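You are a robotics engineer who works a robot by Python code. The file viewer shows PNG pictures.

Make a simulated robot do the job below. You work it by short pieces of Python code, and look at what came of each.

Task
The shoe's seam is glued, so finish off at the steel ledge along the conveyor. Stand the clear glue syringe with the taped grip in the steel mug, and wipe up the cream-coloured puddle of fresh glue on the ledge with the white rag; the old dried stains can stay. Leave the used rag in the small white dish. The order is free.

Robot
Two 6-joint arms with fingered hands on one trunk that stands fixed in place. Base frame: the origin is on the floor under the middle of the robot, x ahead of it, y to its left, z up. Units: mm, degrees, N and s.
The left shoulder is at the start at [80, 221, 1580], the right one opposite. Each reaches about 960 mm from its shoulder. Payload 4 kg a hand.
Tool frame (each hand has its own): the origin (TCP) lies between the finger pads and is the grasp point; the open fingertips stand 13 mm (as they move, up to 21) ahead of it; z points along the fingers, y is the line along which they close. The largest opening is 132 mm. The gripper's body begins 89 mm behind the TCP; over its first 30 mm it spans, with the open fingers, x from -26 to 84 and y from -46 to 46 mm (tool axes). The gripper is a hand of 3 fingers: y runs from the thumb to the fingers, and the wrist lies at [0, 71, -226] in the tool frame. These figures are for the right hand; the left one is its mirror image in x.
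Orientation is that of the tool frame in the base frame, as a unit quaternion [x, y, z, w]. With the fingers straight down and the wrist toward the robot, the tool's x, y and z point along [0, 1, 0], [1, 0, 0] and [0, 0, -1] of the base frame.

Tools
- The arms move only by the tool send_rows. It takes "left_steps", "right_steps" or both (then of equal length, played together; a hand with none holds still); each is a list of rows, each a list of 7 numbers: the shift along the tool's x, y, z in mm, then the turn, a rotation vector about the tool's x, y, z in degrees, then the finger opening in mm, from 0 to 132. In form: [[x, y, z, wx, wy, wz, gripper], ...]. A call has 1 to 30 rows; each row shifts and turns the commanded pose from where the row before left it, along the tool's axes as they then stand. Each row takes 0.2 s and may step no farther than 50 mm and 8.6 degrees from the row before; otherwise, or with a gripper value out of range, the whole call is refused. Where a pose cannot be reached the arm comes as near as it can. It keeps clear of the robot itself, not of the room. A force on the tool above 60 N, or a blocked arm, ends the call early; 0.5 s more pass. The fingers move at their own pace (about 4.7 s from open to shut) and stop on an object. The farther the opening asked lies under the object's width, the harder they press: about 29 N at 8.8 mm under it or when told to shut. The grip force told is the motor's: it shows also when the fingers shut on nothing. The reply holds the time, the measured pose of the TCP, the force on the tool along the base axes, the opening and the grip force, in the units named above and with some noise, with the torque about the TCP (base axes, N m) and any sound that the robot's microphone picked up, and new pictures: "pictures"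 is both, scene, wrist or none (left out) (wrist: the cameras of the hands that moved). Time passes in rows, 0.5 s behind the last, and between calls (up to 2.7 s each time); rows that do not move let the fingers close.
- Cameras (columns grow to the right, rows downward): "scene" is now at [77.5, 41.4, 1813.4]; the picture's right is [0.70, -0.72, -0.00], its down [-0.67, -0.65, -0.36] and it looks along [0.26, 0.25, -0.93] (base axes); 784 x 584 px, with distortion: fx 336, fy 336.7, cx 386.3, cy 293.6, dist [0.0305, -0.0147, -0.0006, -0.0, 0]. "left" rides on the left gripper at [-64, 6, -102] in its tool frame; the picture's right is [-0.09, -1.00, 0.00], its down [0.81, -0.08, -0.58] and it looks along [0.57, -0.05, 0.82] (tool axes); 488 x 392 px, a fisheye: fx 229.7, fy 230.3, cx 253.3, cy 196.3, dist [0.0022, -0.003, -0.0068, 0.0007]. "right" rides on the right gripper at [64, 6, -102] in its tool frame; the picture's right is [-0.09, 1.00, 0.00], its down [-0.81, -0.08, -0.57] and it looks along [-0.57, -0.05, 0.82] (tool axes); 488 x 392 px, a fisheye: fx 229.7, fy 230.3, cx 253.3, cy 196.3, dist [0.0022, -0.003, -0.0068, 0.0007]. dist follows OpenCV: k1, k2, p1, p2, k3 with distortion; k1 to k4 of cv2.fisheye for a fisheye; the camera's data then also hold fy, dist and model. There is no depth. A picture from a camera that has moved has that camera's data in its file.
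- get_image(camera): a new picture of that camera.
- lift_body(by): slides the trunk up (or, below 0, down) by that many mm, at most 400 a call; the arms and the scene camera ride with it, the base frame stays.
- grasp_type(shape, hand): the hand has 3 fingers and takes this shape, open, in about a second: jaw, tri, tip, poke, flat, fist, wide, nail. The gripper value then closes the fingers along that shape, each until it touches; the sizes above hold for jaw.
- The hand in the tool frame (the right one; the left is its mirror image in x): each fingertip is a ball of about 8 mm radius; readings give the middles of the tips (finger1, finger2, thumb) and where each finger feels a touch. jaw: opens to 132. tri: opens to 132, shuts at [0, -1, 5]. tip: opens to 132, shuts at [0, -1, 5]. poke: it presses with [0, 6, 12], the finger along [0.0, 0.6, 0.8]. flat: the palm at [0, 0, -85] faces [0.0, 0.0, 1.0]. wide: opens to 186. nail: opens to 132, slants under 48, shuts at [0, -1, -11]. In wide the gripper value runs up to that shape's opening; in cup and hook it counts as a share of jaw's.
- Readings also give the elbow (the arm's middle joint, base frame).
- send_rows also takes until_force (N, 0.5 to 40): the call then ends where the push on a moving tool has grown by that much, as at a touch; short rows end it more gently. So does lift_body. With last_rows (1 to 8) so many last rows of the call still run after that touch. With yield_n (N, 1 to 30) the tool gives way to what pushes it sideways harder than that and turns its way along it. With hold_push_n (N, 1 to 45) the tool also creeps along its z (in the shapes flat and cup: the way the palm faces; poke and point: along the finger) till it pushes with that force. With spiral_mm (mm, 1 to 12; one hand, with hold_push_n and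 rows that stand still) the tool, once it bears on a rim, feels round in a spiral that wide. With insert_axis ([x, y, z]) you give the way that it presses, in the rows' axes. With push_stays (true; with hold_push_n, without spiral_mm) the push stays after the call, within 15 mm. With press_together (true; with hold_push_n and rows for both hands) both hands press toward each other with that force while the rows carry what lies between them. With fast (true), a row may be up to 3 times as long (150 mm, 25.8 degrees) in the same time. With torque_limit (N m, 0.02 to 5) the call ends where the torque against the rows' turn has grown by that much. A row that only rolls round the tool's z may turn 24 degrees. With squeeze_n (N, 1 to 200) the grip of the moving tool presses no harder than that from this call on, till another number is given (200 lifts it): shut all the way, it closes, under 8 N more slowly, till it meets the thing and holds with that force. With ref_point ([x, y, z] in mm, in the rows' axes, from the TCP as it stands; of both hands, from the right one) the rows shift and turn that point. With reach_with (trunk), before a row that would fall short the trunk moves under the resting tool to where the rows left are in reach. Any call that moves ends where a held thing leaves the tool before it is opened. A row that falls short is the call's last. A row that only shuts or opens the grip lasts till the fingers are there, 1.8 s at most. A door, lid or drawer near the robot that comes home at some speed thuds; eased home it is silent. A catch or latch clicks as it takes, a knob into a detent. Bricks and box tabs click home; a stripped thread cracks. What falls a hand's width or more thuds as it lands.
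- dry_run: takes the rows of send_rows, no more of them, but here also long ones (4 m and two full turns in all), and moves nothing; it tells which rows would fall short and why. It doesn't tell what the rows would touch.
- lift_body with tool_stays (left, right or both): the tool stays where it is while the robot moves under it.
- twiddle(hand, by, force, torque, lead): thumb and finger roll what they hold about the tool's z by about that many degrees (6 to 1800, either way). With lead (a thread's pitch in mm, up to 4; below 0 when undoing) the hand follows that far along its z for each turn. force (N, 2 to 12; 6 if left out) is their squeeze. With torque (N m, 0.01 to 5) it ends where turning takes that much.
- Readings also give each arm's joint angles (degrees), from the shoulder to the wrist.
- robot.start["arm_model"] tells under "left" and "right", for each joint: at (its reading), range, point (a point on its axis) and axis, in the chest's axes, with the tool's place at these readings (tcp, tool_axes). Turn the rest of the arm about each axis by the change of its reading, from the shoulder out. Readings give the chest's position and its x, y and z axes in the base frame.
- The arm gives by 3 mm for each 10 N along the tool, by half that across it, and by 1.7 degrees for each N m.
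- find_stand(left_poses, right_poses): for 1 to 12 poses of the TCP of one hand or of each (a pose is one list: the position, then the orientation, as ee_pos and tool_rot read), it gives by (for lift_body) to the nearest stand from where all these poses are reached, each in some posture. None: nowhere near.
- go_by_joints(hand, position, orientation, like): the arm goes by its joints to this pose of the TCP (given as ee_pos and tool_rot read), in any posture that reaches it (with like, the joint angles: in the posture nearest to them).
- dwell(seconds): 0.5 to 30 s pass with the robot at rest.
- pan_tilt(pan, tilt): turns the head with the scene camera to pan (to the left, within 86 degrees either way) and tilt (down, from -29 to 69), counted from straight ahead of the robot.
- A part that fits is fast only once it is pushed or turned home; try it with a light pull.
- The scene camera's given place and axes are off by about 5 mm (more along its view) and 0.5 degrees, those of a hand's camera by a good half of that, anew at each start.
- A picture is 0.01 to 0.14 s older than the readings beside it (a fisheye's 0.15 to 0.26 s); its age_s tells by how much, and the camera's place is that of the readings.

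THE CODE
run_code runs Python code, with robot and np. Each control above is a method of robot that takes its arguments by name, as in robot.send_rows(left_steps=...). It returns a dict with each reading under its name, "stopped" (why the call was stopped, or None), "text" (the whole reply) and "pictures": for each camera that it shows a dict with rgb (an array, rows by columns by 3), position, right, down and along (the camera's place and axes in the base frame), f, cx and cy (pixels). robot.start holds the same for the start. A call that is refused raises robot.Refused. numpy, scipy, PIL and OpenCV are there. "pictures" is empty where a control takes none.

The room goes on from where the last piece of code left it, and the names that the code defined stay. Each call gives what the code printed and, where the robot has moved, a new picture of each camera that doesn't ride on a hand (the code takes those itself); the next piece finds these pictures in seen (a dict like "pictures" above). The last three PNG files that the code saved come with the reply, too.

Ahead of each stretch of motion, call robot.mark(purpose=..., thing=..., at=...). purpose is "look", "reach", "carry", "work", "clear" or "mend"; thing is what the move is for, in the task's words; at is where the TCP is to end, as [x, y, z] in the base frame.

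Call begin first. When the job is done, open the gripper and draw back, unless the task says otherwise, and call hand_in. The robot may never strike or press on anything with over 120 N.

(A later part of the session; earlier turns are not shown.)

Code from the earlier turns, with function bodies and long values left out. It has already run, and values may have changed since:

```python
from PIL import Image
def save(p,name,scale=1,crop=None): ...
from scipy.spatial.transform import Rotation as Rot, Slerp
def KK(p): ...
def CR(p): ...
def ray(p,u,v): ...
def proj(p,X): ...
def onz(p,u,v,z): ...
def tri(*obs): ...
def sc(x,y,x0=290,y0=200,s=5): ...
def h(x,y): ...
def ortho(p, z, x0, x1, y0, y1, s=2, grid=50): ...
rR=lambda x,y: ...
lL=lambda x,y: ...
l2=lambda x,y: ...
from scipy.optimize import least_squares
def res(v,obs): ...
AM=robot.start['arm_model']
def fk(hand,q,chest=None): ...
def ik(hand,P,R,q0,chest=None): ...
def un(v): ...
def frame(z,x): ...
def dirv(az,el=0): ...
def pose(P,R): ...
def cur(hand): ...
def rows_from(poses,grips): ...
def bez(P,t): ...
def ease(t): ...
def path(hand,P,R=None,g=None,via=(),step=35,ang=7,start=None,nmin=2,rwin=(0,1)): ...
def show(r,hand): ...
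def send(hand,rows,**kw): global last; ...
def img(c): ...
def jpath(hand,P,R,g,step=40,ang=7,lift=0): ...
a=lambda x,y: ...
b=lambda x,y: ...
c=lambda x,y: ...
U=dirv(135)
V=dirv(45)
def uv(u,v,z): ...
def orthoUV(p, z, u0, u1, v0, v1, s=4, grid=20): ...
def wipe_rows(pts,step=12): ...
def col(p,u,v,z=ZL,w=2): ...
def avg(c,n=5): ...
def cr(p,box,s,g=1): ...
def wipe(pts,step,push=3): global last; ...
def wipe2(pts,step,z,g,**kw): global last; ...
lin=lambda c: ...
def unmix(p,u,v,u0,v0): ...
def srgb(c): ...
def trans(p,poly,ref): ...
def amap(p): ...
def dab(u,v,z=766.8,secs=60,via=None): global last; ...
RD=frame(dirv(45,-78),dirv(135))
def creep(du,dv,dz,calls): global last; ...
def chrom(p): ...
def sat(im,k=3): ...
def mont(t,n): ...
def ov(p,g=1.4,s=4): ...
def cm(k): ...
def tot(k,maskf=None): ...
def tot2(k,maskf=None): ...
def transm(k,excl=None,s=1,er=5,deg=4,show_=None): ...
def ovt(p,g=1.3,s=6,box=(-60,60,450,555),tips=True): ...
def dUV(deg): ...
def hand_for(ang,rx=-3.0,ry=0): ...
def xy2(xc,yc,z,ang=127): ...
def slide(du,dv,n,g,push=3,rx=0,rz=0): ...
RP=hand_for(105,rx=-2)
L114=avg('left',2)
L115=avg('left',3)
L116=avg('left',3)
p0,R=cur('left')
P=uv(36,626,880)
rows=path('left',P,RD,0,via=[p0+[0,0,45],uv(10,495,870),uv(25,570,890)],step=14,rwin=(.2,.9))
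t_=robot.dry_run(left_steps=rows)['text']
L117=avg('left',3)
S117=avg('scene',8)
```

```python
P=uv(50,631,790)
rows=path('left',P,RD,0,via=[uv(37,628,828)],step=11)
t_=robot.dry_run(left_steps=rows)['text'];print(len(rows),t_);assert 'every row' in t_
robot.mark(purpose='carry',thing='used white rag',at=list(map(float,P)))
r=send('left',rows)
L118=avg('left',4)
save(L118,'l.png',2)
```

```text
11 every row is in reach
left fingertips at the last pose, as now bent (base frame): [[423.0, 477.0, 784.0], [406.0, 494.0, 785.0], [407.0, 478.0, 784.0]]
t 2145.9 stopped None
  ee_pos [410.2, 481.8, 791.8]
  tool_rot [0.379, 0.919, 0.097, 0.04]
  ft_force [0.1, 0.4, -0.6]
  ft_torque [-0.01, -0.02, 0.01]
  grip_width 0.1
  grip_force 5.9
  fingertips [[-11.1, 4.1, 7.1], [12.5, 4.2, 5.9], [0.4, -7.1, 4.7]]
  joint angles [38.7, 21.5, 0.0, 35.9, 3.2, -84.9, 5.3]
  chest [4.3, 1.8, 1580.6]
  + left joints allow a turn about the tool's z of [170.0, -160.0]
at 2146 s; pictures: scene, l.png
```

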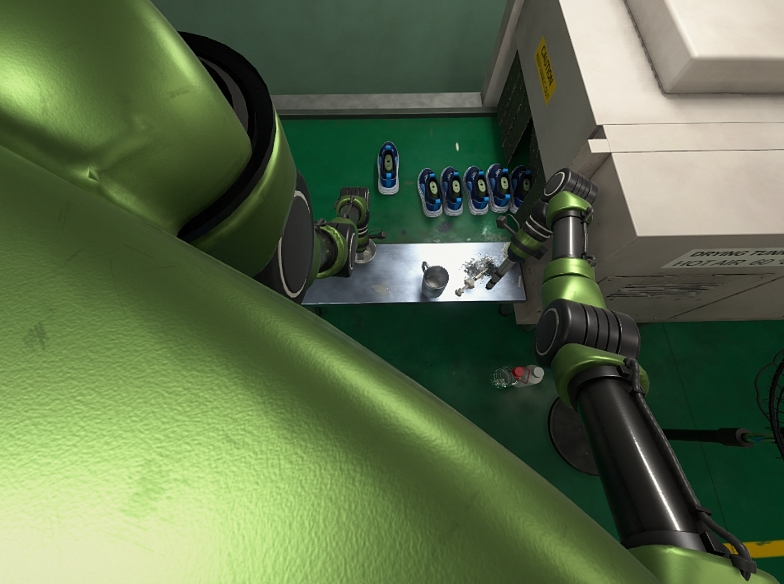

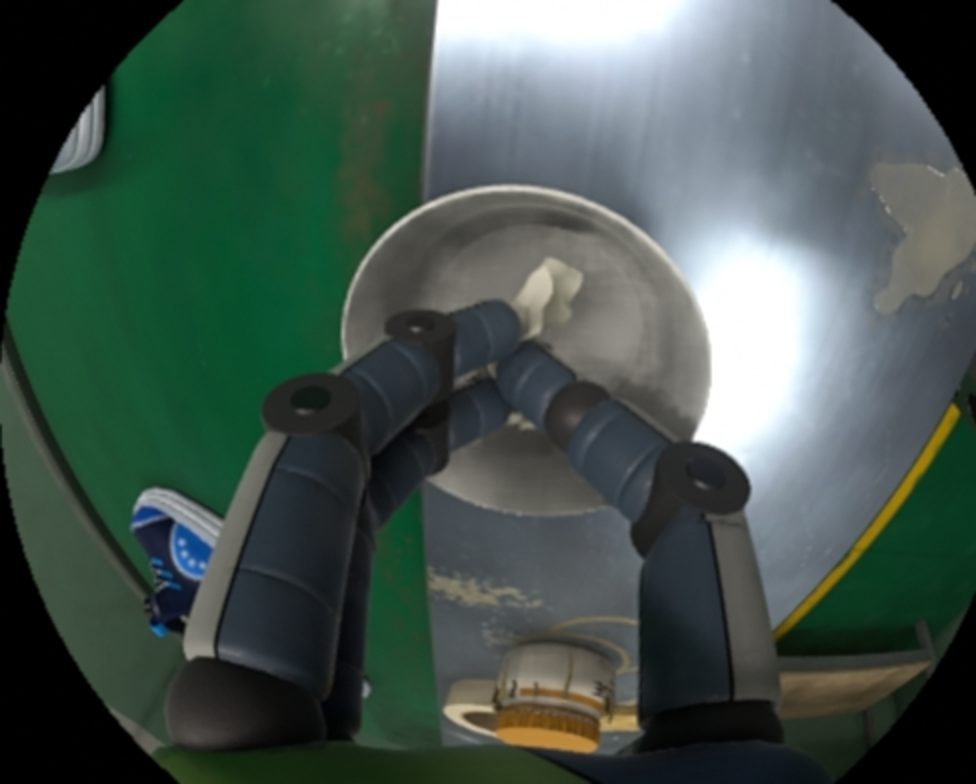

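```python
robot.mark(purpose='work',thing='used white rag',at=list(map(float,P)))
r=send('left',[[0,0,0,0,0,0,0]]*5,squeeze_n=25)
last=robot.dwell(seconds=30)
L119=avg('left',4);print(last['left_grip_force'],last['left_fingertips'])
Image.fromarray(np.hstack([cr(q,(165,85,360,265),4,1.25) for q in (L118,L119)])).save('m1.png')
```

```text
t 2147.0 stopped None
  ee_pos [409.8, 481.8, 791.8]
  tool_rot [0.379, 0.919, 0.097, 0.04]
  ft_force [0.5, -0.3, -0.6]
  ft_torque [0.02, 0.0, 0.01]
  grip_width 0.1
  grip_force 25.0
  fingertips [[-12.2, 2.8, 5.6], [11.9, 2.5, 5.5], [-0.7, -6.3, 3.8]]
  joint angles [38.7, 21.5, 0.0, 35.8, 3.1, -84.9, 5.3]
  chest [4.1, 1.7, 1580.6]
  + left_mean force [-0.11, -0.02, -0.15]
  + right_mean force [0.04, 0.08, -0.07]
  + left joints allow a turn about the tool's z of [170.0, -160.0]
25.4 [[-12.2, 2.8, 5.6], [11.9, 2.5, 5.5], [-0.7, -6.3, 3.8]]
at 2177 s; pictures: scene, m1.png
```

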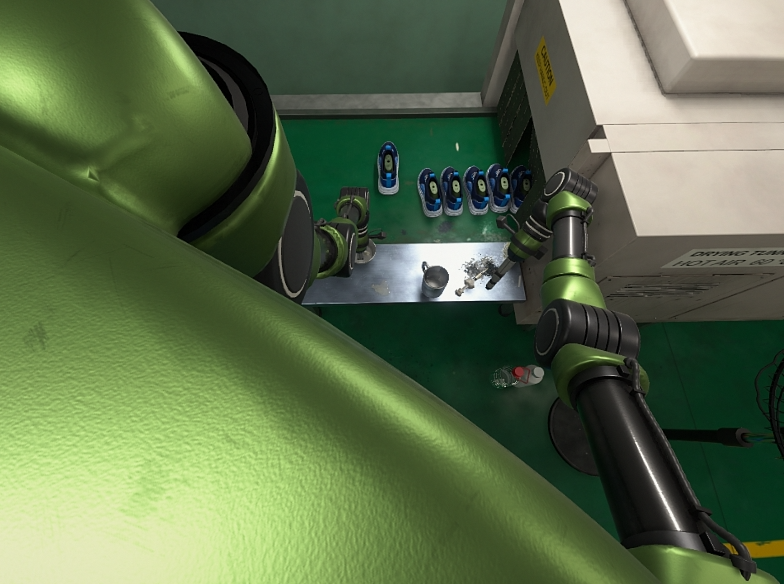

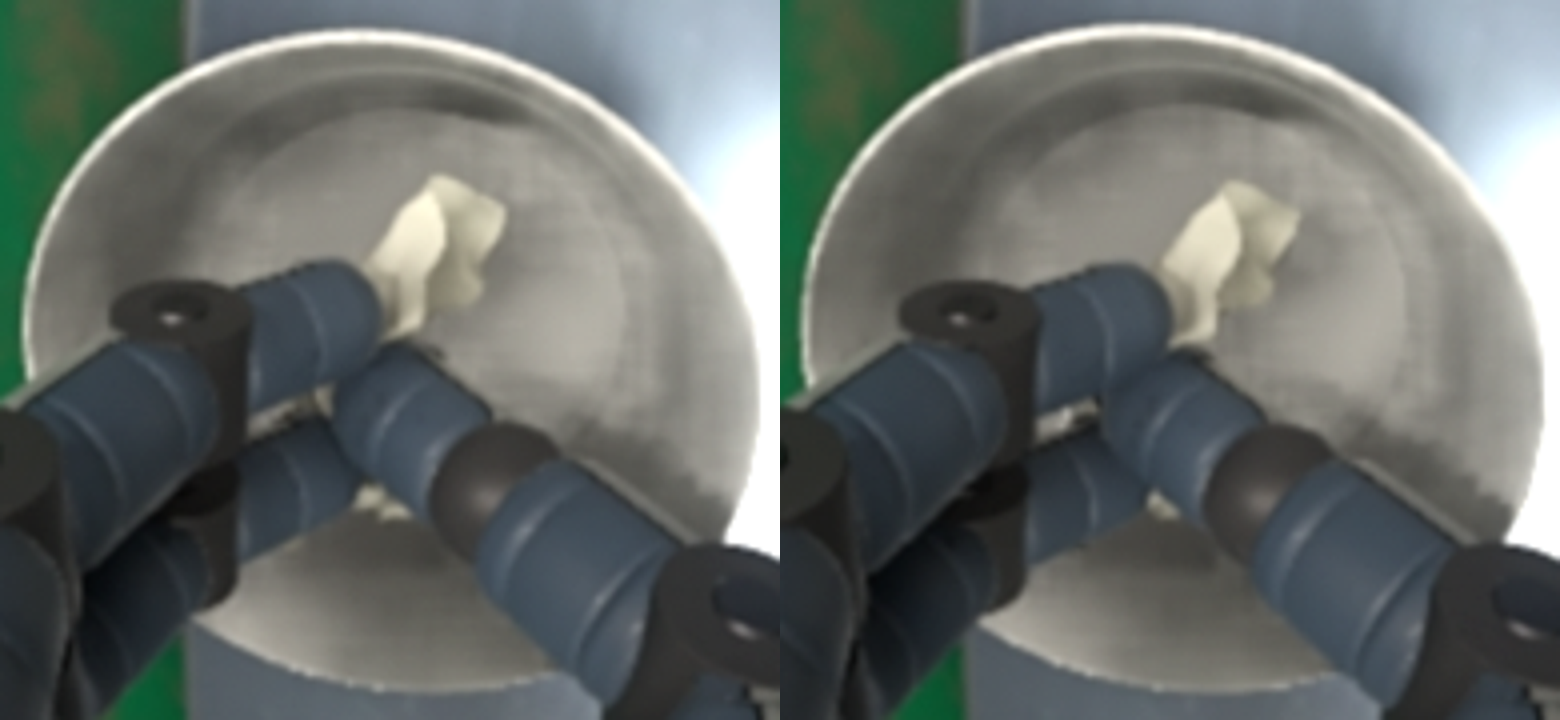

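```python
s0=robot.start;q=np.array(s0['left_ee_pos']);print(q,q@U,q@V,s0['left_tool_rot'],s0['left_joint angles'])
print(AM['left']['range'],AM['right']['range'])
for (u,v,z,el) in ((90,520,1020,-60),(90,480,1020,-55),(110,500,1000,-60),(80,560,1020,-65)):
    Rr=frame(dirv(45,el),dirv(135));print((u,v,z,el),ik('left',uv(u,v,z),Rr,last['left_joint angles'],last['chest position']))
ch=np.array(last['chest position'])
for dz in (-100,-130,-160,-200):
    for tilt in (0,15):
        Rg_=frame(dirv(-5.6,-90+tilt),dirv(-5.6)) if tilt else frame([0,0,-1],dirv(-5.6))
        q1,e1=ik('right',np.array([576,142,774.]),Rg_,last['right_joint angles'],ch+[0,0,dz]);print(dz,tilt,q1,round(e1,1))
    for psi in (70,85,100,115):
        q2,e2=ik('right',np.array([489.5,223,880.]),frame(dirv(psi,-15),[0,0,-1]),q1,ch+[0,0,dz]);print('    rel',psi,q2,round(e2,1))
```

```text
[ 728.   222.1 1049.1] -357.72532060227434 671.8221528053389 [0.685, 0.685, 0.174, 0.175] [0.0, 36.7, 0.0, 56.7, 0.0, -104.5, 0.0]
[[-107.0, 107.0], [-66.0, 124.0], [0.0, 0.0], [2.0, 147.0], [-164.0, 164.0], [-115.0, 115.0], [-172.0, 172.0]] [[-107.0, 107.0], [-66.0, 124.0], [0.0, 0.0], [2.0, 147.0], [-164.0, 164.0], [-115.0, 115.0], [-172.0, 172.0]]
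(90, 520, 1020, -60) (array([  42.5,  -18.9,    0. ,  121.4,    0.5, -112.5,    2.6]), np.float64(1.4331179311876801e-11))
(90, 480, 1020, -55) (array([  41.8,  -28.7,    0. ,  127. ,    0.3, -103.3,    3.2]), np.float64(3.7827034142231705e-13))
(110, 500, 1000, -60) (array([  47.2,  -22.3,    0. ,  120.5,   -0.4, -108.2,   -2.3]), np.float64(2.8789781217258775e-13))
(80, 560, 1020, -65) (array([  41.1,  -11.2,    0. ,  113.8,    1.1, -115. ,    4.2]), np.float64(16.527612117361453))
-100 0 [-31.   43.6   0.   12.1  52.  -39.9  89.9] 22.9
-100 15 [-34.5  35.8   0.   23.6  46.2 -30.2  89.9] 0.0
    rel 70 [-44.2   3.9   0.   69.4  91.   15.  172. ] 31.5
    rel 85 [-35.9  10.2   0.   54.6 149.3 -15.8 108.4] 0.0
    rel 100 [-29.7  18.7   0.   42.3 116.8 -32.5 133. ] 0.0
    rel 115 [-26.4  36.3   0.   12.1 111.9 -50.5 125. ] 7.6
-130 0 [-30.8  45.8   0.   12.1  49.5 -42.6  93.3] 5.9
-130 15 [-34.5  29.    0.   41.6  35.5 -38.8 102.9] 0.0
    rel 70 [-44.2   2.8   0.   73.   91.1  14.9 172. ] 16.4
    rel 85 [-35.9   7.2   0.   64.2 131.2 -10.6 126.9] 0.0
    rel 100 [-29.7  14.6   0.   54.1 104.5 -29.7 147.3] 0.0
    rel 115 [-26.2  27.7   0.   33.6 101.1 -47.7 141.6] 0.0
-160 0 [-30.8  38.    0.   32.7  40.9 -52.2 105.9] 0.0
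-160 15 [-34.5  26.    0.   52.   31.  -44.9 109. ] 0.0
    rel 70 [-44.2   1.8   0.   76.4  91.3  14.9 172. ] 1.5
    rel 85 [-35.9   5.2   0.   72.1  98.1  -8.  160.4] 0.0
    rel 100 [-29.7  12.1   0.   63.2  93.  -28.7 160.5] 0.0
    rel 115 [-26.2  22.8   0.   47.5  92.8 -46.6 153.8] 0.0
-200 0 [-30.5  55.9   0.    2.   47.9 -45.6  95.3] 27.3
-200 15 [-34.5  23.9   0.   62.2  27.5 -52.  114.2] 0.0
    rel 70 [-44.2   0.2   0.   84.8 114.2  16.4 148.2] 0.0
    rel 85 [-35.6   4.    0.   77.5  87.2  -8.5 172. ] 15.7
    rel 100 [-29.6  10.3   0.   71.5  83.2 -29.3 172. ] 6.0
    rel 115 [-26.2  19.4   0.   59.8  84.4 -46.8 166.1] 0.0
at 2177 s; pictures: none, as the robot has not moved
```

```python
p0,R=cur('left')
P=uv(110,500,1010);Rr=frame(dirv(45,-57),dirv(135))
rows=[[0,0,0,0,0,0,14]]*2+path('left',P,Rr,14,via=[p0+[0,0,110],uv(60,600,960)],step=28,rwin=(.15,.9))
for i,rw in enumerate(rows):
    if i>=6: rw[6]=70
t_=robot.dry_run(left_steps=rows)['text'];print(len(rows),t_);assert 'every row' in t_
robot.mark(purpose='clear',thing='used white rag',at=list(map(float,P)))
r=send('left',rows,squeeze_n=200)
L120=avg('left',3);S120=avg('scene',6)
save(L120,'l.png',2)
Image.fromarray(cr(S120,(335,225,505,310),8,1.1)).save('c.png')
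```

```text
14 every row is in reach
left fingertips at the last pose, as now bent (base frame): [[289.0, 427.0, 1004.0], [271.0, 443.0, 1005.0], [274.0, 429.0, 1001.0]]
t 2181.0 stopped None
  ee_pos [275.1, 428.8, 1008.7]
  tool_rot [0.368, 0.885, 0.263, 0.109]
  ft_force [-0.7, -0.2, 0.0]
  ft_torque [0.0, -0.01, -0.01]
  grip_width 70.2
  grip_force 0.1
  fingertips [[-12.6, 42.8, 6.4], [11.8, 43.7, 5.6], [0.1, -43.7, 3.7]]
  joint angles [47.5, -25.1, 0.0, 123.8, -0.3, -105.4, -2.7]
  chest [3.2, 0.9, 1580.1]
  + left joints allow a turn about the tool's z of [20.0, -150.0]
at 2181 s; pictures: scene, l.png, c.png
```

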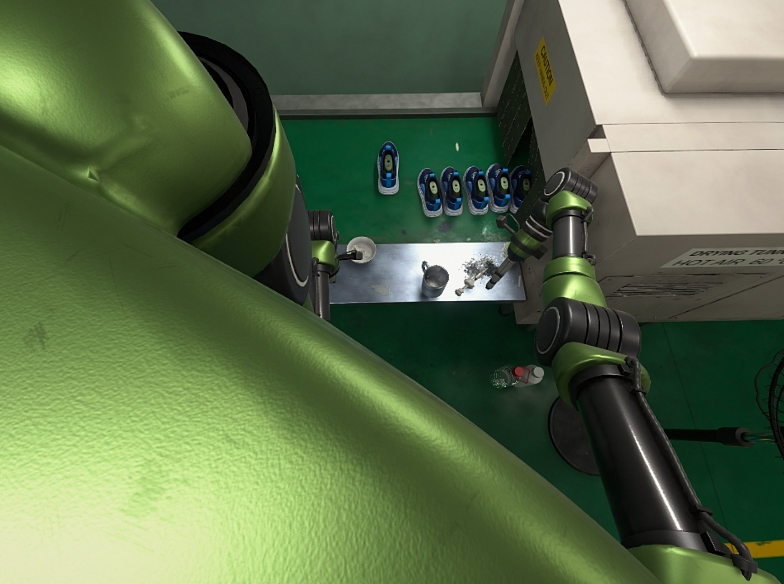

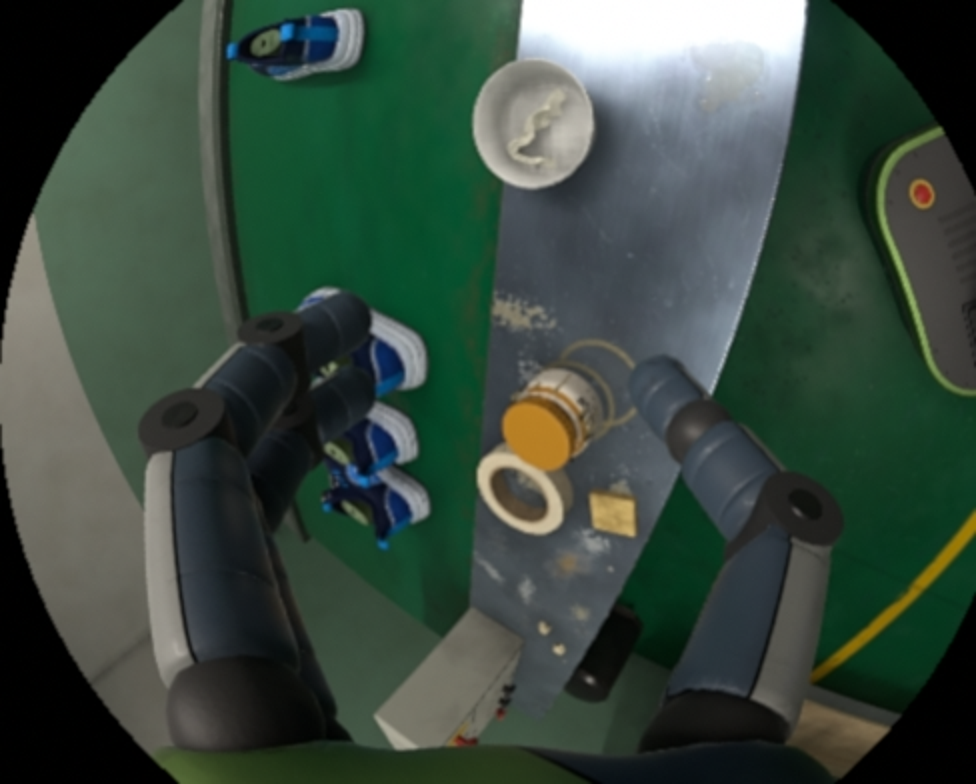

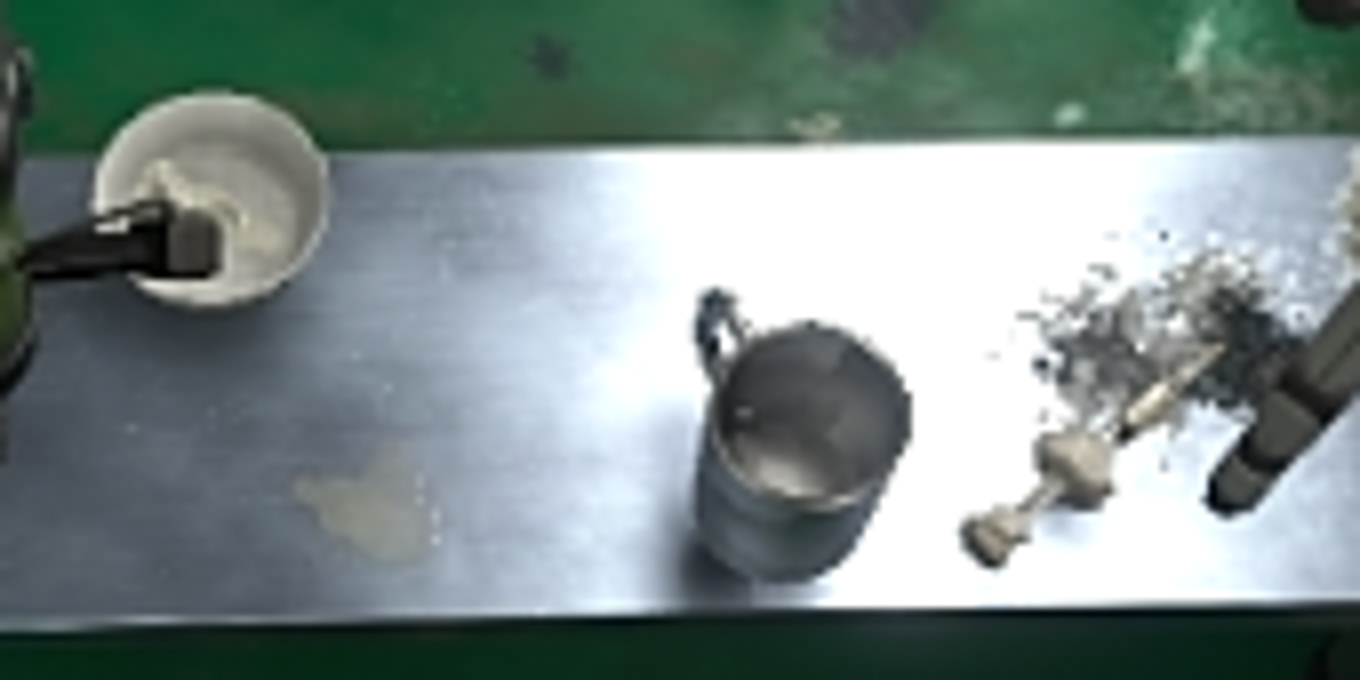

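```python
ch=np.array(last['chest position'])
Rg=frame(dirv(-5.6,-70),dirv(-5.6))
for dz in (-110,-120,-130):
    q1,e1=ik('right',np.array([576,142,772.]),Rg,last['right_joint angles'],ch+[0,0,dz]);print(dz,q1,round(e1,1))
    q0,e0=ik('right',np.array([576,142,772.])-55*Rg[:,2],Rg,q1,ch+[0,0,dz]);print('   pre',q0,round(e0,1))
    for psi in (95,105):
      for z in (965,868):
        q2,e2=ik('right',np.array([489.5,223,z]),frame(dirv(psi,-16),[0,0,-1]),q1,ch+[0,0,dz]);print('    rel',psi,z,q2,round(e2,1))
print(robot.find_stand(right_poses=[pose([576,142,772],Rg),pose([489.5,223,965],frame(dirv(105,-16),[0,0,-1])),pose([489.5,223,868],frame(dirv(105,-16),[0,0,-1]))])['text'])
```

```text
-110 [-35.9  29.6   0.   35.4  38.3 -29.7  96.5] 0.0
   pre [-37.4  20.7   0.   59.2  26.  -41.7 112.1] 0.0
    rel 95 965 [-31.4   8.3   0.   73.   83.7 -22.5 172. ] 10.9
    rel 95 868 [-31.6  15.2   0.   47.9 120.7 -25.5 131.3] 0.0
    rel 105 965 [-28.4  13.1   0.   68.5  81.  -35.1 172. ] 1.1
    rel 105 868 [-28.4  23.1   0.   35.7 112.3 -37.8 133.6] 0.0
-120 [-35.9  27.8   0.   40.3  35.1 -32.3 100.2] 0.0
   pre [-37.4  20.2   0.   61.8  25.1 -43.5 113.3] 0.0
    rel 95 965 [-31.3   8.1   0.   74.   83.9 -22.8 172. ] 16.0
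    rel 95 868 [-31.6  13.9   0.   51.8 115.9 -24.3 136.6] 0.0
    rel 105 965 [-28.3  13.1   0.   69.3  81.3 -35.5 172. ] 6.4
    rel 105 868 [-28.4  21.1   0.   41.  108.2 -36.6 138.7] 0.0
-130 [-35.9  26.5   0.   44.5  32.8 -34.6 103. ] 0.0
   pre [-37.4  19.7   0.   64.2  24.2 -45.3 114.5] 0.0
    rel 95 965 [-31.2   8.    0.   74.9  84.2 -23.1 172. ] 21.1
    rel 95 868 [-31.6  12.8   0.   55.3 110.9 -23.3 142. ] 0.0
    rel 105 965 [-28.1  13.    0.   70.1  81.7 -35.9 172. ] 11.7
    rel 105 868 [-28.4  19.5   0.   45.5 104.4 -35.8 143.4] 0.0
by: -400.0
at 2181 s; pictures: scene
```

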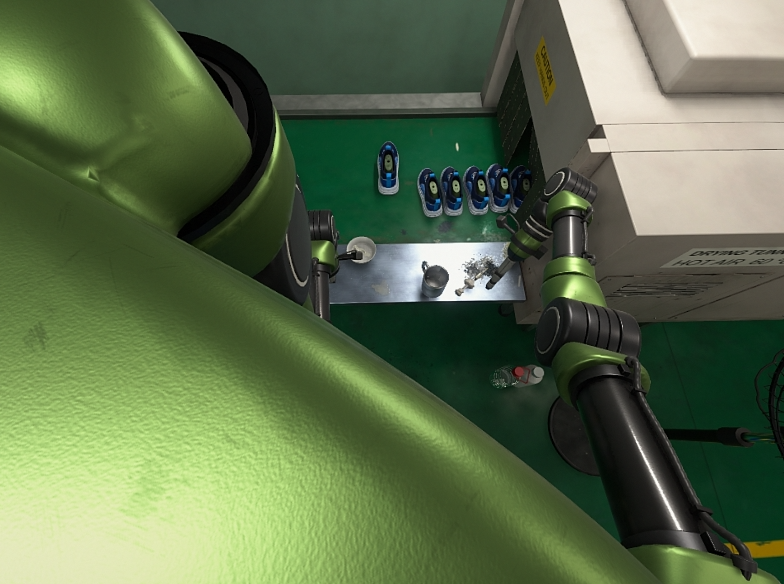

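```python
G=np.array([576,142,772.])
robot.mark(purpose='reach',thing='glue syringe with the taped grip',at=list(map(float,G)))
last=robot.lift_body(by=-100);show(last,'right');print(last['left_ee_pos'])
R121=avg('right',3)
p0,R=cur('right')
P=G-48*Rg[:,2]
rows=path('right',P,Rg,66,via=[G-110*Rg[:,2]],step=20,ang=8.3,rwin=(0,.92))
t_=robot.dry_run(right_steps=rows)['text'];print(len(rows),t_)
def trace(hand,rows,every=2):
    p_,R_=cur(hand);q_=np.array(last[hand+'_joint angles'])
    for i,rw in enumerate(rows):
        p_=p_+R_@np.array(rw[:3]);R_=R_@Rot.from_rotvec(np.radians(rw[3:6])).as_matrix()
        q_,e_=ik(hand,p_,R_,q_,last['chest position']);w_=p_+R_@[0,71,-226]
        if i%every==every-1 or i==len(rows)-1:print(i,np.round(p_),np.round(q_),round(e_,1),'wrist',np.round(w_),round((685-w_[0]+w_[1])/1.414))
trace('right',rows)
save(R121,'r.png',2)
```

```text
t 2182.2 stopped None
  ee_pos [562.2, 75.6, 998.1]
  tool_rot [0.706, 0.708, -0.001, -0.001]
  ft_force [-0.6, -0.3, 0.0]
  ft_torque [-0.04, -0.04, 0.0]
  grip_width 131.9
  grip_force 0.0
  fingertips [[12.4, 73.1, 5.8], [-12.1, 74.6, 5.6], [0.2, -74.9, 3.8]]
  joint angles [-28.2, 45.7, 0.0, 34.4, 19.6, -115.3, 31.0]
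  chest [2.4, 1.7, 1555.2]
  + left hand out of reach, approached as far as the arm can row 1 (row 1: the arm would meet the robot's body; short by 75.0 mm and 0.0 degrees)
[276.0, 429.4, 984.9]
16 every row is in reach
right fingertips at the last pose, as now bent (base frame): [[564.0, 67.0, 817.0], [542.0, 69.0, 809.0], [568.0, 217.0, 814.0]]
1 [559.  87. 978.] [ -28.   46.    0.   31.   24. -107.   37.] 0.0 wrist [ 623.   71. 1205.] 94
3 [554. 101. 951.] [-28.  42.   0.  34.  30. -98.  46.] 0.0 wrist [ 605.   65. 1180.] 103
5 [551. 115. 921.] [-29.  37.   0.  37.  35. -86.  56.] 0.0 wrist [ 579.   60. 1150.] 117
7 [550. 128. 891.] [-31.  33.   0.  39.  39. -72.  65.] 0.0 wrist [ 549.   59. 1118.] 137
9 [550. 136. 865.] [-33.  30.   0.  38.  42. -55.  74.] 0.0 wrist [ 519.   62. 1088.] 161
11 [553. 141. 843.] [-35.  30.   0.  33.  44. -39.  82.] 0.0 wrist [ 493.   70. 1061.] 186
13 [556. 143. 827.] [-37.  32.   0.  24.  49. -23.  85.] 0.0 wrist [ 473.   80. 1040.] 206
15 [560. 144. 817.] [-37.  38.   0.  12.  64. -19.  69.] 4.8 wrist [ 476.   80. 1029.] 205
at 2182 s; pictures: scene, r.png
```

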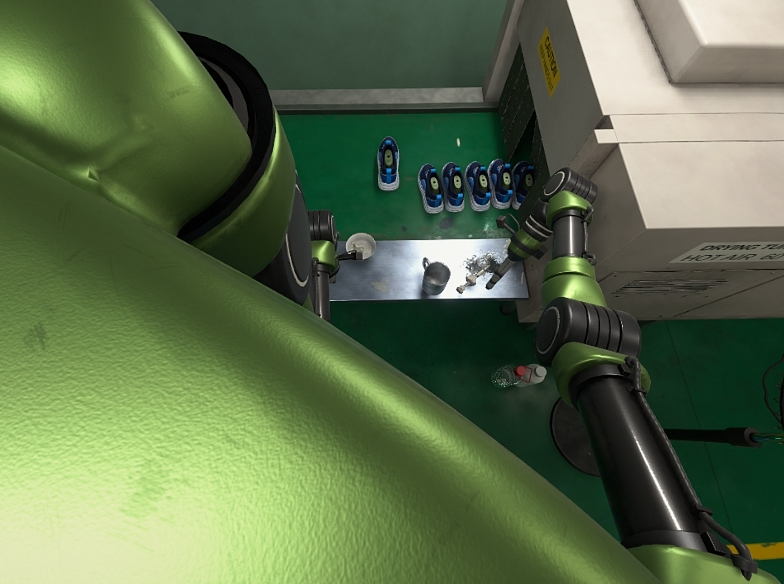

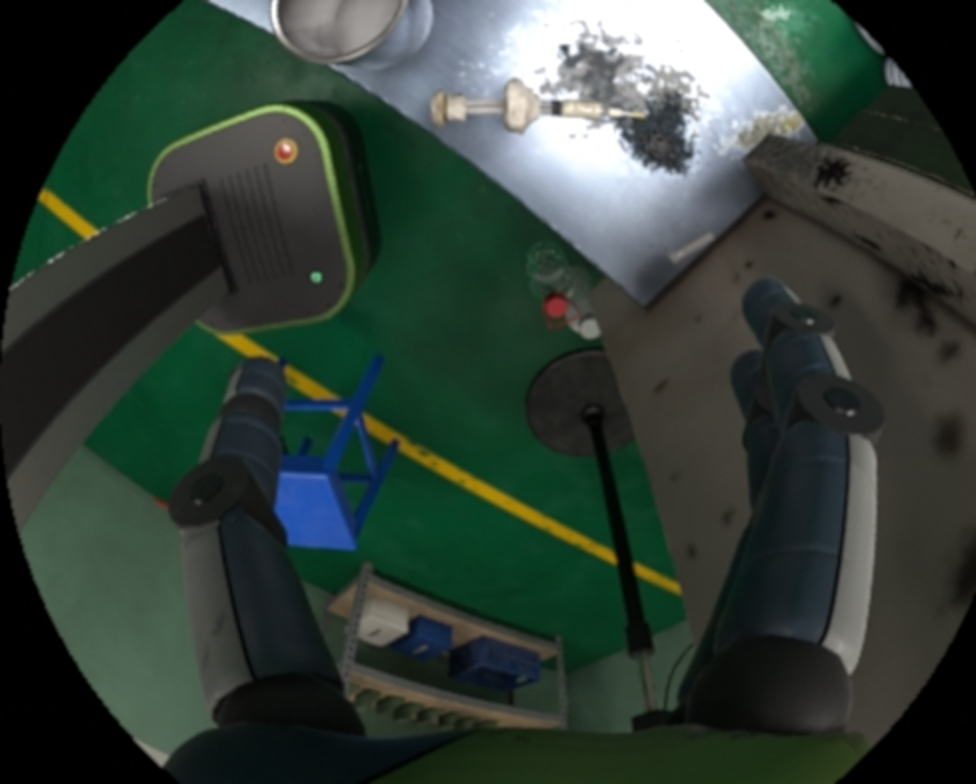

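```python
PL=uv(130,655,1010);RLr=frame(dirv(45,-60),dirv(135))
print(ik('left',PL,RLr,last['left_joint angles'],last['chest position']),last['left_elbow'])
P=G-48*Rg[:,2]+[0,0,75]
rr=path('right',P,Rg,66,step=20,ang=8.3,rwin=(0,1))
rl=path('left',PL,RLr,70,step=30,nmin=len(rr))
t_=robot.dry_run(left_steps=rl,right_steps=rr)['text'];print(len(rr),len(rl),t_);assert 'every row' in t_
trace('right',rr,4)
last=robot.send_rows(left_steps=rl,right_steps=rr);show(last,'right');print(last['left_ee_pos'],last['left_elbow'])
R122=avg('right',3)
last=robot.lift_body(by=-75);show(last,'right');print(last['left_ee_pos'])
R123=avg('right',3);S123=avg('scene')
save(R122,'r1.png',2);save(R123,'r.png',2)
```

```text
(array([  49. ,    2.2,    0. ,  103.5,   -0.8, -115. ,   -4.3]), np.float64(4.066622986397454)) [-3.8, 128.3, 1196.9]
15 15 left hand would fall short: row 14 (row 14: joint 5 at its end (1 is at the shoulder); short by 8.0 mm and 1.0 degrees; no clear posture reaches the last pose from here; it does with the tool turned by [14.0, -1.0, 5.0] degrees about the base axes; with reach_with the robot looks for a place from which the rows are in reach)
left fingertips at the last pose, as now bent (base frame): [[407.0, 574.0, 1027.0], [390.0, 591.0, 1027.0], [345.0, 528.0, 985.0]]
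right fingertips at the last pose, as now bent (base frame): [[564.0, 67.0, 892.0], [542.0, 69.0, 884.0], [568.0, 217.0, 889.0]]
Traceback (most recent call last):
  File "code140", line 6, in <module>
    t_=robot.dry_run(left_steps=rl,right_steps=rr)['text'];print(len(rr),len(rl),t_);assert 'every row' in t_
                                                                                            ^^^^^^^^^^^^^^^^^
AssertionError
at 2182 s; pictures: scene
```

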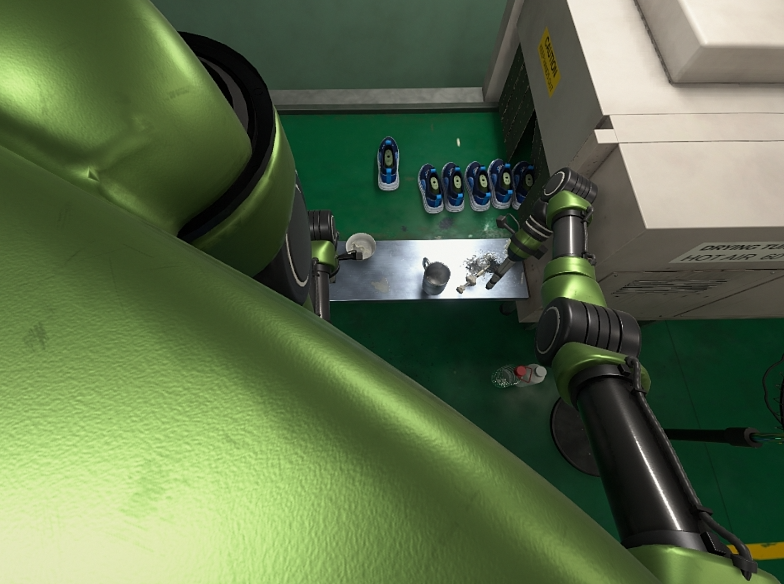

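```python
PL=uv(150,680,1015);RLr=frame(dirv(45,-52),dirv(135))
print(ik('left',PL,RLr,last['left_joint angles'],last['chest position']))
rl=path('left',PL,RLr,70,step=30,nmin=len(rr))
t_=robot.dry_run(left_steps=rl,right_steps=rr)['text'];print(len(rr),len(rl),t_);assert 'every row' in t_
trace('right',rr,4)
last=robot.send_rows(left_steps=rl,right_steps=rr);show(last,'right');print(last['left_ee_pos'],last['left_elbow'])
R122=avg('right',3)
last=robot.lift_body(by=-75);show(last,'right');print(last['left_ee_pos'])
R123=avg('right',3);S123=avg('scene')
save(R122,'r1.png',2);save(R123,'r.png',2)
```

```text
(array([  52. ,    1.7,    0. ,  103.7,   -0.3, -107.5,   -7.1]), np.float64(4.0084913224919885e-13))
15 15 every row is in reach
left fingertips at the last pose, as now bent (base frame): [[409.0, 604.0, 1038.0], [392.0, 621.0, 1037.0], [351.0, 563.0, 985.0]]
right fingertips at the last pose, as now bent (base frame): [[564.0, 67.0, 892.0], [542.0, 69.0, 884.0], [568.0, 217.0, 889.0]]
3 [562.  91. 975.] [ -27.   40.    0.   42.   30. -104.   48.] 0.0 wrist [ 612.   55. 1203.] 91
7 [561. 112. 941.] [-29.  29.   0.  54.  37. -82.  71.] 0.0 wrist [ 561.   44. 1167.] 119
11 [560. 133. 908.] [-33.  23.   0.  57.  35. -54.  93.] 0.0 wrist [ 503.   61. 1126.] 172
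14 [560. 144. 892.] [-37.  22.   0.  54.  28. -39. 109.] 0.0 wrist [ 476.   80. 1104.] 205
t 2186.4 stopped None
  ee_pos [558.0, 141.6, 891.4]
  tool_rot [0.983, -0.05, 0.175, 0.009]
  ft_force [-0.3, -0.1, -0.6]
  ft_torque [0.0, -0.02, 0.0]
  grip_width 65.0
  grip_force 0.0
  fingertips [[12.2, 40.4, 5.2], [-12.6, 41.1, 4.7], [-0.4, -42.4, 4.0]]
  joint angles [-37.2, 20.8, 0.0, 56.2, 27.6, -38.8, 109.9]
  chest [2.7, 2.4, 1555.7]
  + left joints allow a turn about the tool's z of [150.0, -170.0]
  + right joints allow a turn about the tool's z of [30.0, -80.0]
[373.4, 585.2, 1015.2] [104.7, 257.2, 1181.8]
t 2187.9 stopped None
  ee_pos [559.6, 142.3, 817.5]
  tool_rot [0.983, -0.05, 0.175, 0.009]
  ft_force [-0.1, -0.5, 0.2]
  ft_torque [-0.02, -0.02, 0.03]
  grip_width 65.0
  grip_force 0.1
  fingertips [[12.2, 40.4, 5.2], [-12.6, 41.1, 4.7], [-0.4, -42.4, 4.0]]
  joint angles [-37.2, 20.7, 0.0, 56.6, 27.5, -39.1, 110.1]
  chest [2.7, 1.6, 1481.1]
[373.7, 585.8, 939.7]
at 2188 s; pictures: scene, r1.png, r.png
```

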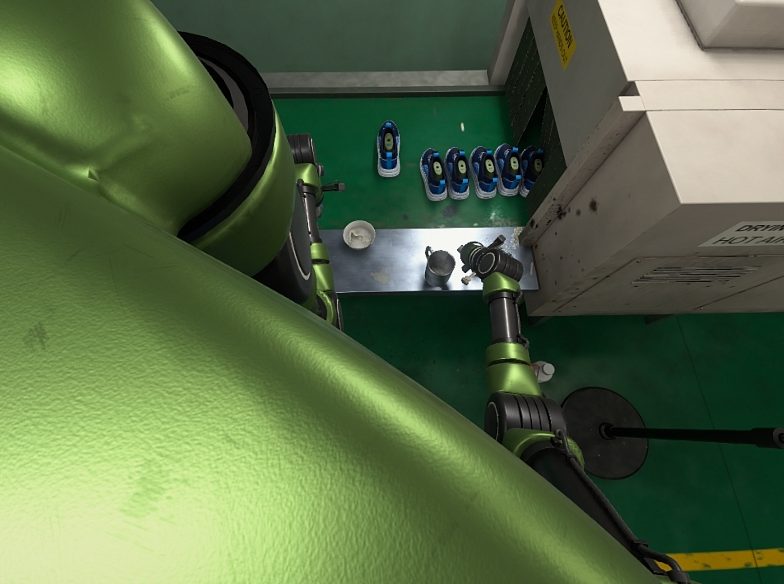

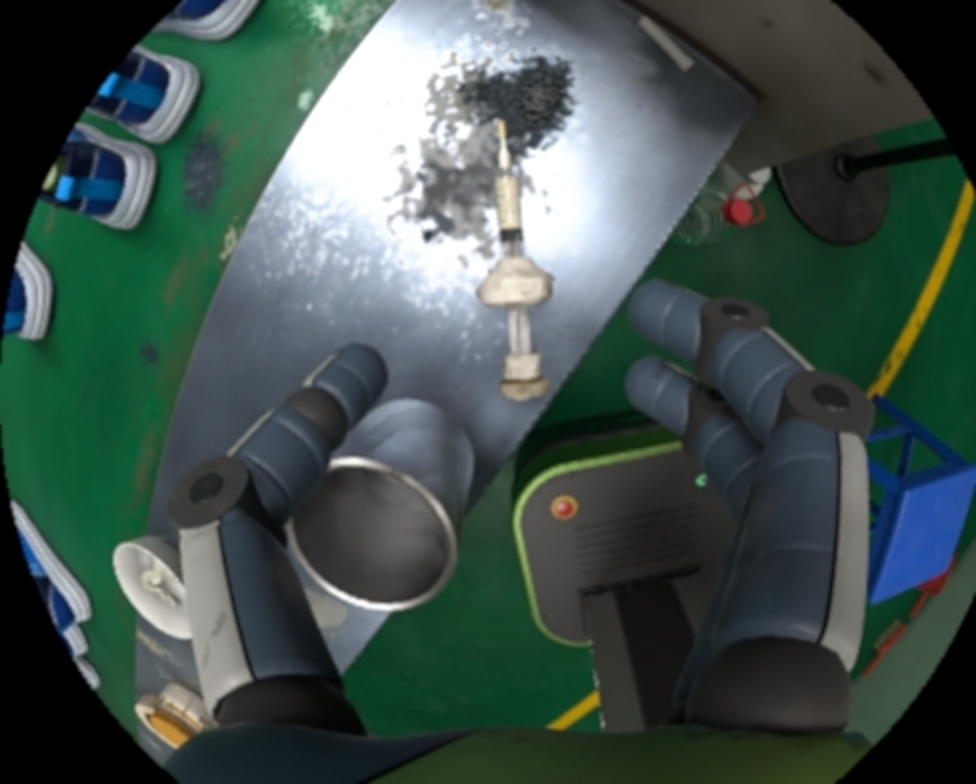

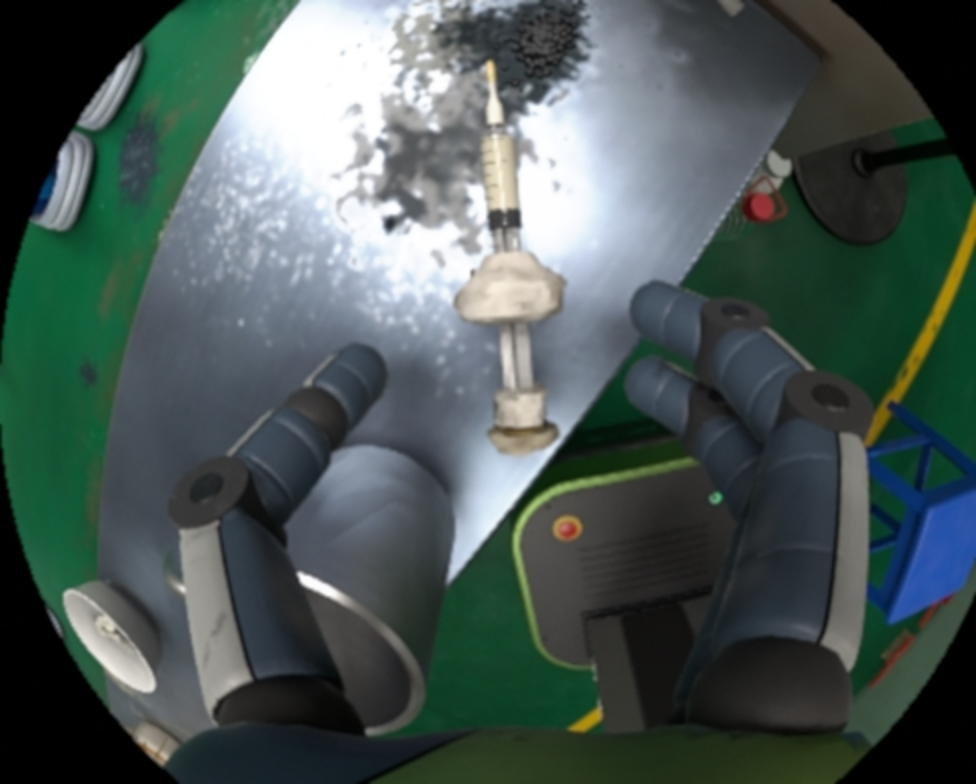

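```python
def h2(x,y):return (x/2-.25,y/2-.25)
F={'tip':((647,115),(501,120),(490,60)),'seal':((558,107),(512,235),(505,219)),'blobL':((516,78),(476,293),(454,303)),'blobR':((517,132),(553,285),(565,290)),'knobL':((438,93),(500,386),(488,432)),'knobR':((440,126),(548,384),(558,430)),'blobfront':((539,106),(514,258),(508,253)),'blobback':((504,106),(518,306),(514,323))}
X={}
for k,(a_,b_,c_) in F.items():
    X[k],e_=tri((R121,*h2(*a_)),(R122,*h2(*b_)),(R123,*h2(*c_)));print(k,np.round(X[k],1),e_,np.round(onz(R123,*h2(*c_),766),1))
obs=[(R122,[(345,461),(385,467),(425,495),(452,540),(445,578),(420,600),(385,607),(345,598),(310,572),(291,535)]),(R123,[(305,579),(345,598),(385,632),(412,668),(417,700),(400,724)]),(R121,[(273,12),(285,42),(310,58),(340,62),(375,48),(400,20)])]
def rres(v): return np.concatenate([[np.hypot(*(onz(p_,*h2(*q_),v[2])[:2]-v[:2]))-v[3] for q_ in qs] for p_,qs in obs])
f_=least_squares(rres,[489,223,850,38]);print(f_.x,np.round(f_.fun,1))
Image.fromarray(np.hstack([cr(R123,(205,20,305,240),4,1.1),cr(R122,(205,20,305,240),4,1.1)])).save('m1.png')
Image.fromarray(cr(R121,(205,25,335,80),8,1.0)).save('c.png')
```

```text
tip [663.9 130.1 771.8] [1.8, 1.1, 1.2] [666.5 128.8 766. ]
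seal [607.6 136.8 715.8] [1.3, 0.6, 0.9] [602.3 135.4 766. ]
blobL [575.7 161.9 752. ] [0.1, 0.7, 0.6] [575.6 159.6 766. ]
blobR [573.1 120.6 774.4] [1.8, 0.8, 1.1] [572.8 118.8 766. ]
knobL [521.1 158.  755.7] [1.3, 1.3, 0.6] [524.3 157.1 766. ]
knobR [520.2 131.3 764.7] [1.1, 0.7, 1.2] [520.3 130.1 766. ]
blobfront [594.2 139.  676.2] [1.0, 0.7, 0.4] [589.8 136.7 766. ]
blobback [565.3 140.1 769.2] [1.3, 0.8, 1.2] [564.1 139.3 766. ]
[487.2 219.8 848.4  38.6] [-0.3 -0.3 -1.3 -0.4 -0.7 -0.7 -0.4  0.4  0.5 -0.5 -0.1  0.7  0.1  0.3
  0.3  0.5  0.7 -0.4 -0.5  1.   1.1  0.1]
at 2188 s; pictures: m1.png, c.png
```

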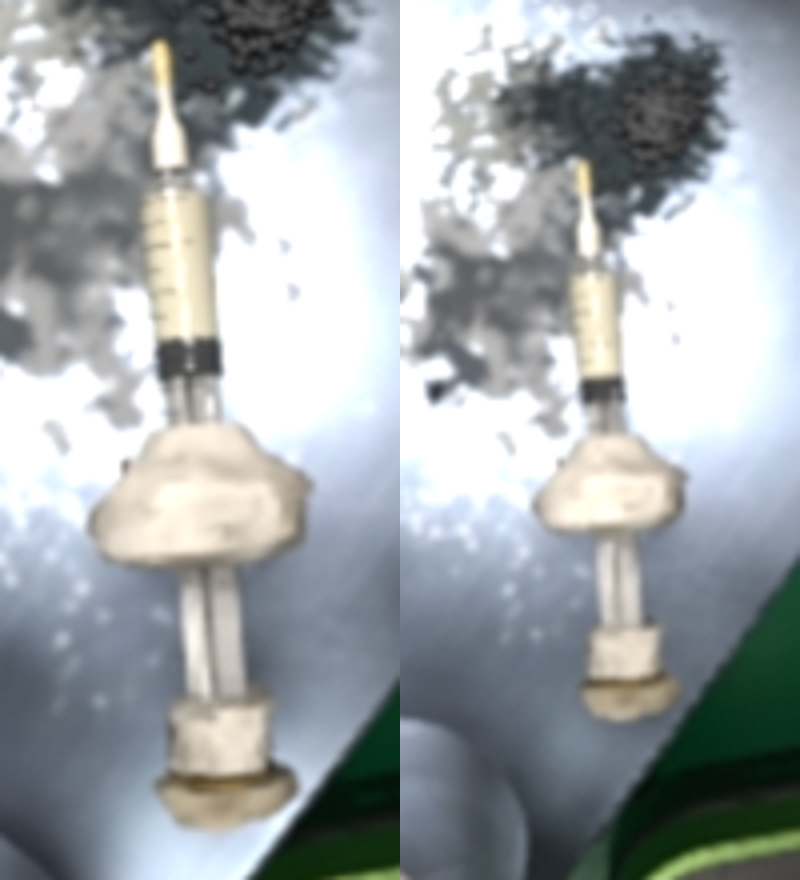

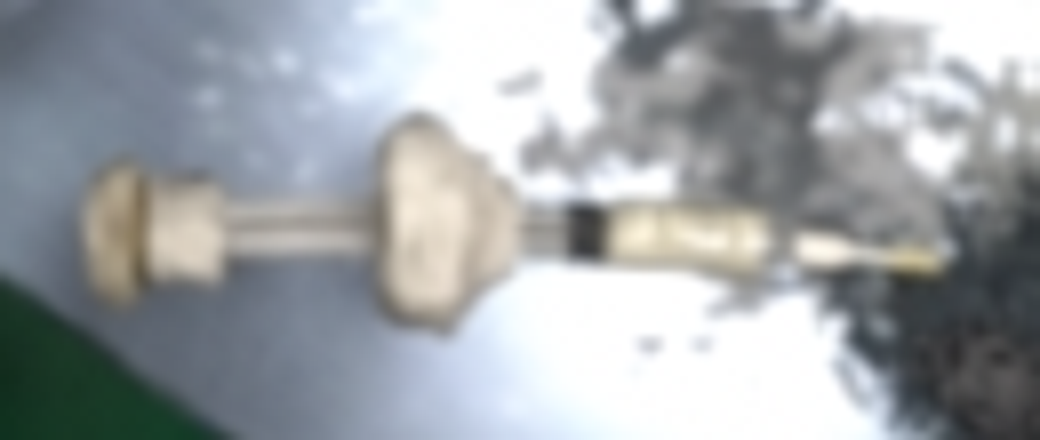

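```python
G=np.array([573.5,140.3,771.5])
robot.mark(purpose='reach',thing='glue syringe with the taped grip',at=list(map(float,G)))
rows=path('right',G,Rg,56,step=12)
t_=robot.dry_run(right_steps=rows)['text'];print(len(rows),t_);assert 'every row' in t_
r=send('right',rows)
R124=avg('right',2)
p0,R=cur('right');e_=R.T@(G-p0);print(e_)
r=send('right',[[0,0,0,0,0,0,10]]*2,squeeze_n=12)
R125=avg('right',3);print(last.get('right_touch'))
Image.fromarray(np.hstack([cr(q,(150,10,370,290),3,1.1) for q in (R124,R125)])).save('m1.png')
```

```text
5 every row is in reach
right fingertips at the last pose, as now bent (base frame): [[582.0, 98.0, 770.0], [559.0, 100.0, 762.0], [578.0, 181.0, 767.0]]
t 2189.5 stopped None
  ee_pos [573.0, 141.0, 770.7]
  tool_rot [0.984, -0.047, 0.173, 0.009]
  ft_force [0.0, -0.6, -0.2]
  ft_torque [0.0, 0.02, -0.02]
  grip_width 56.1
  grip_force 0.0
  fingertips [[11.7, 36.5, 5.1], [-11.7, 35.8, 4.4], [0.1, -36.8, 3.8]]
  joint angles [-36.0, 28.9, 0.0, 34.7, 40.0, -28.7, 94.5]
  chest [2.9, 1.7, 1481.1]
  + right joints allow a turn about the tool's z of [20.0, -20.0]
[ 0.8  0.7 -0.6]
t 2190.9 stopped None
  ee_pos [572.9, 141.2, 770.8]
  tool_rot [0.984, -0.046, 0.173, 0.009]
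  ft_force [-0.8, -0.7, 0.0]
  ft_torque [0.03, 0.03, 0.02]
  grip_width 31.4
  grip_force 11.7
  fingertips [[12.0, 18.9, 3.6], [-11.8, 25.7, 4.9], [-0.2, -21.8, 2.8]]
  joint angles [-36.0, 29.0, 0.0, 34.6, 40.0, -28.7, 94.4]
  chest [2.7, 1.6, 1481.1]
  + left_mean force [-0.03, 0.03, 0.26]
  + right_mean force [-0.14, 0.12, 0.12]
  + right_touch [[6.1, 23.8, -2.6], [-8.5, 21.3, 4.9], [-0.1, -16.7, 2.2]]
  + right joints allow a turn about the tool's z of [20.0, -20.0]
[[6.1, 23.8, -2.6], [-8.5, 21.3, 4.9], [-0.1, -16.7, 2.2]]
at 2191 s; pictures: scene, m1.png
```

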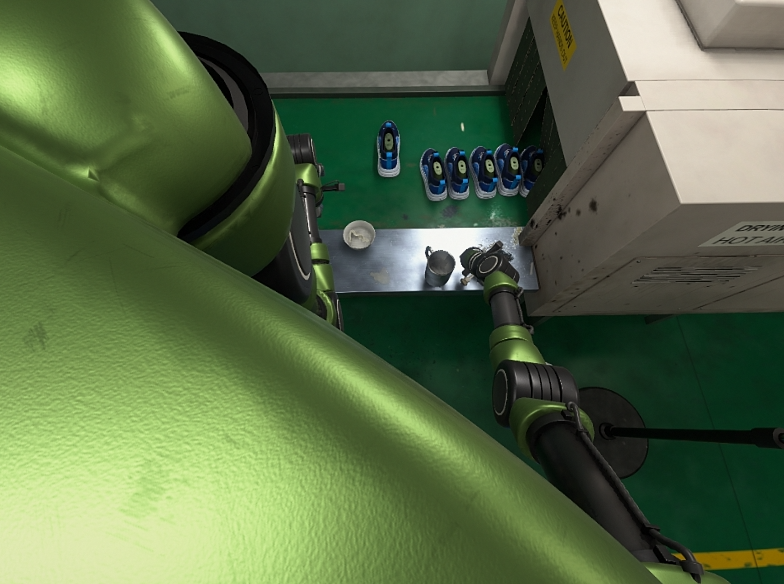

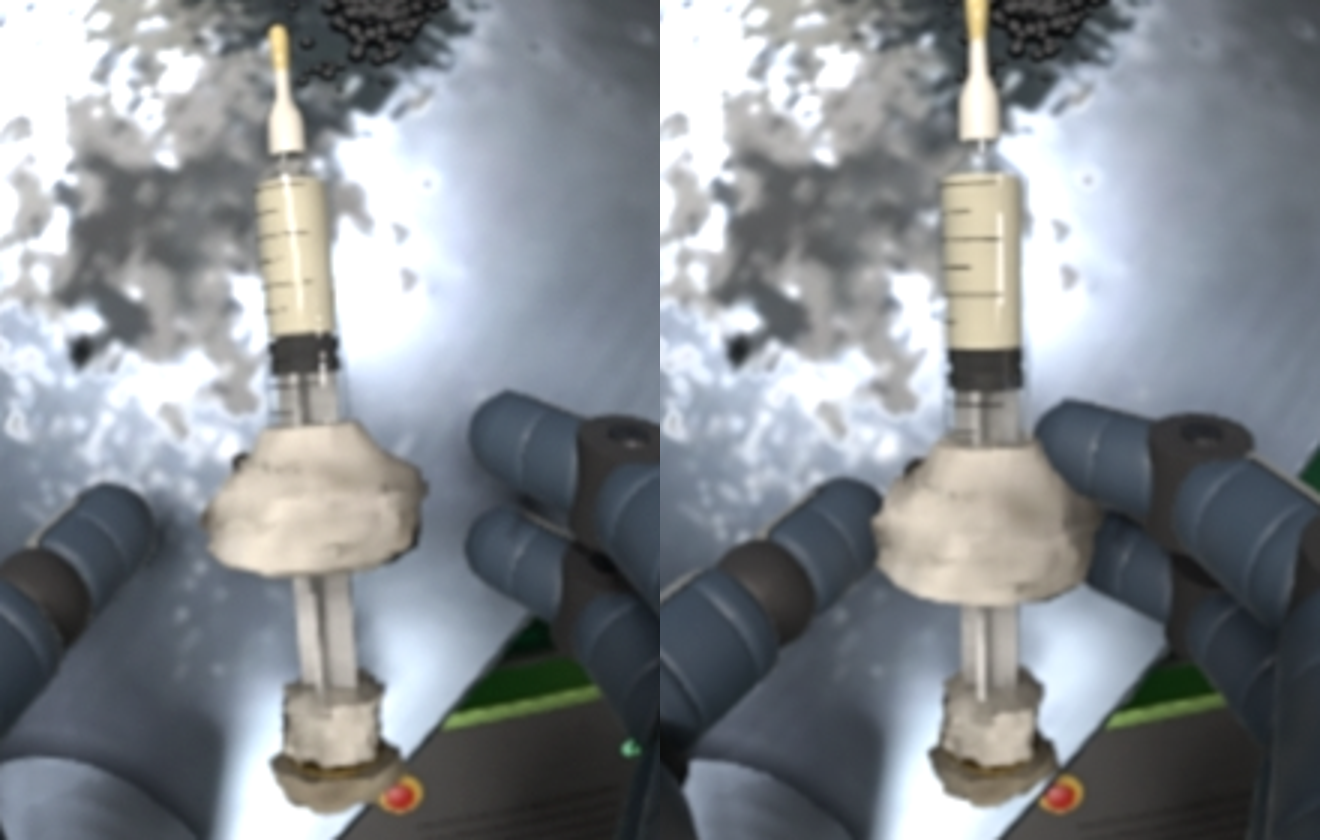

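```python
R126=avg('right',3)
Image.fromarray(np.hstack([cr(q,(190,0,330,300),4,1.1) for q in (R124,R126)])).save('m1.png')
```

```text
at 2191 s; pictures: m1.png
```

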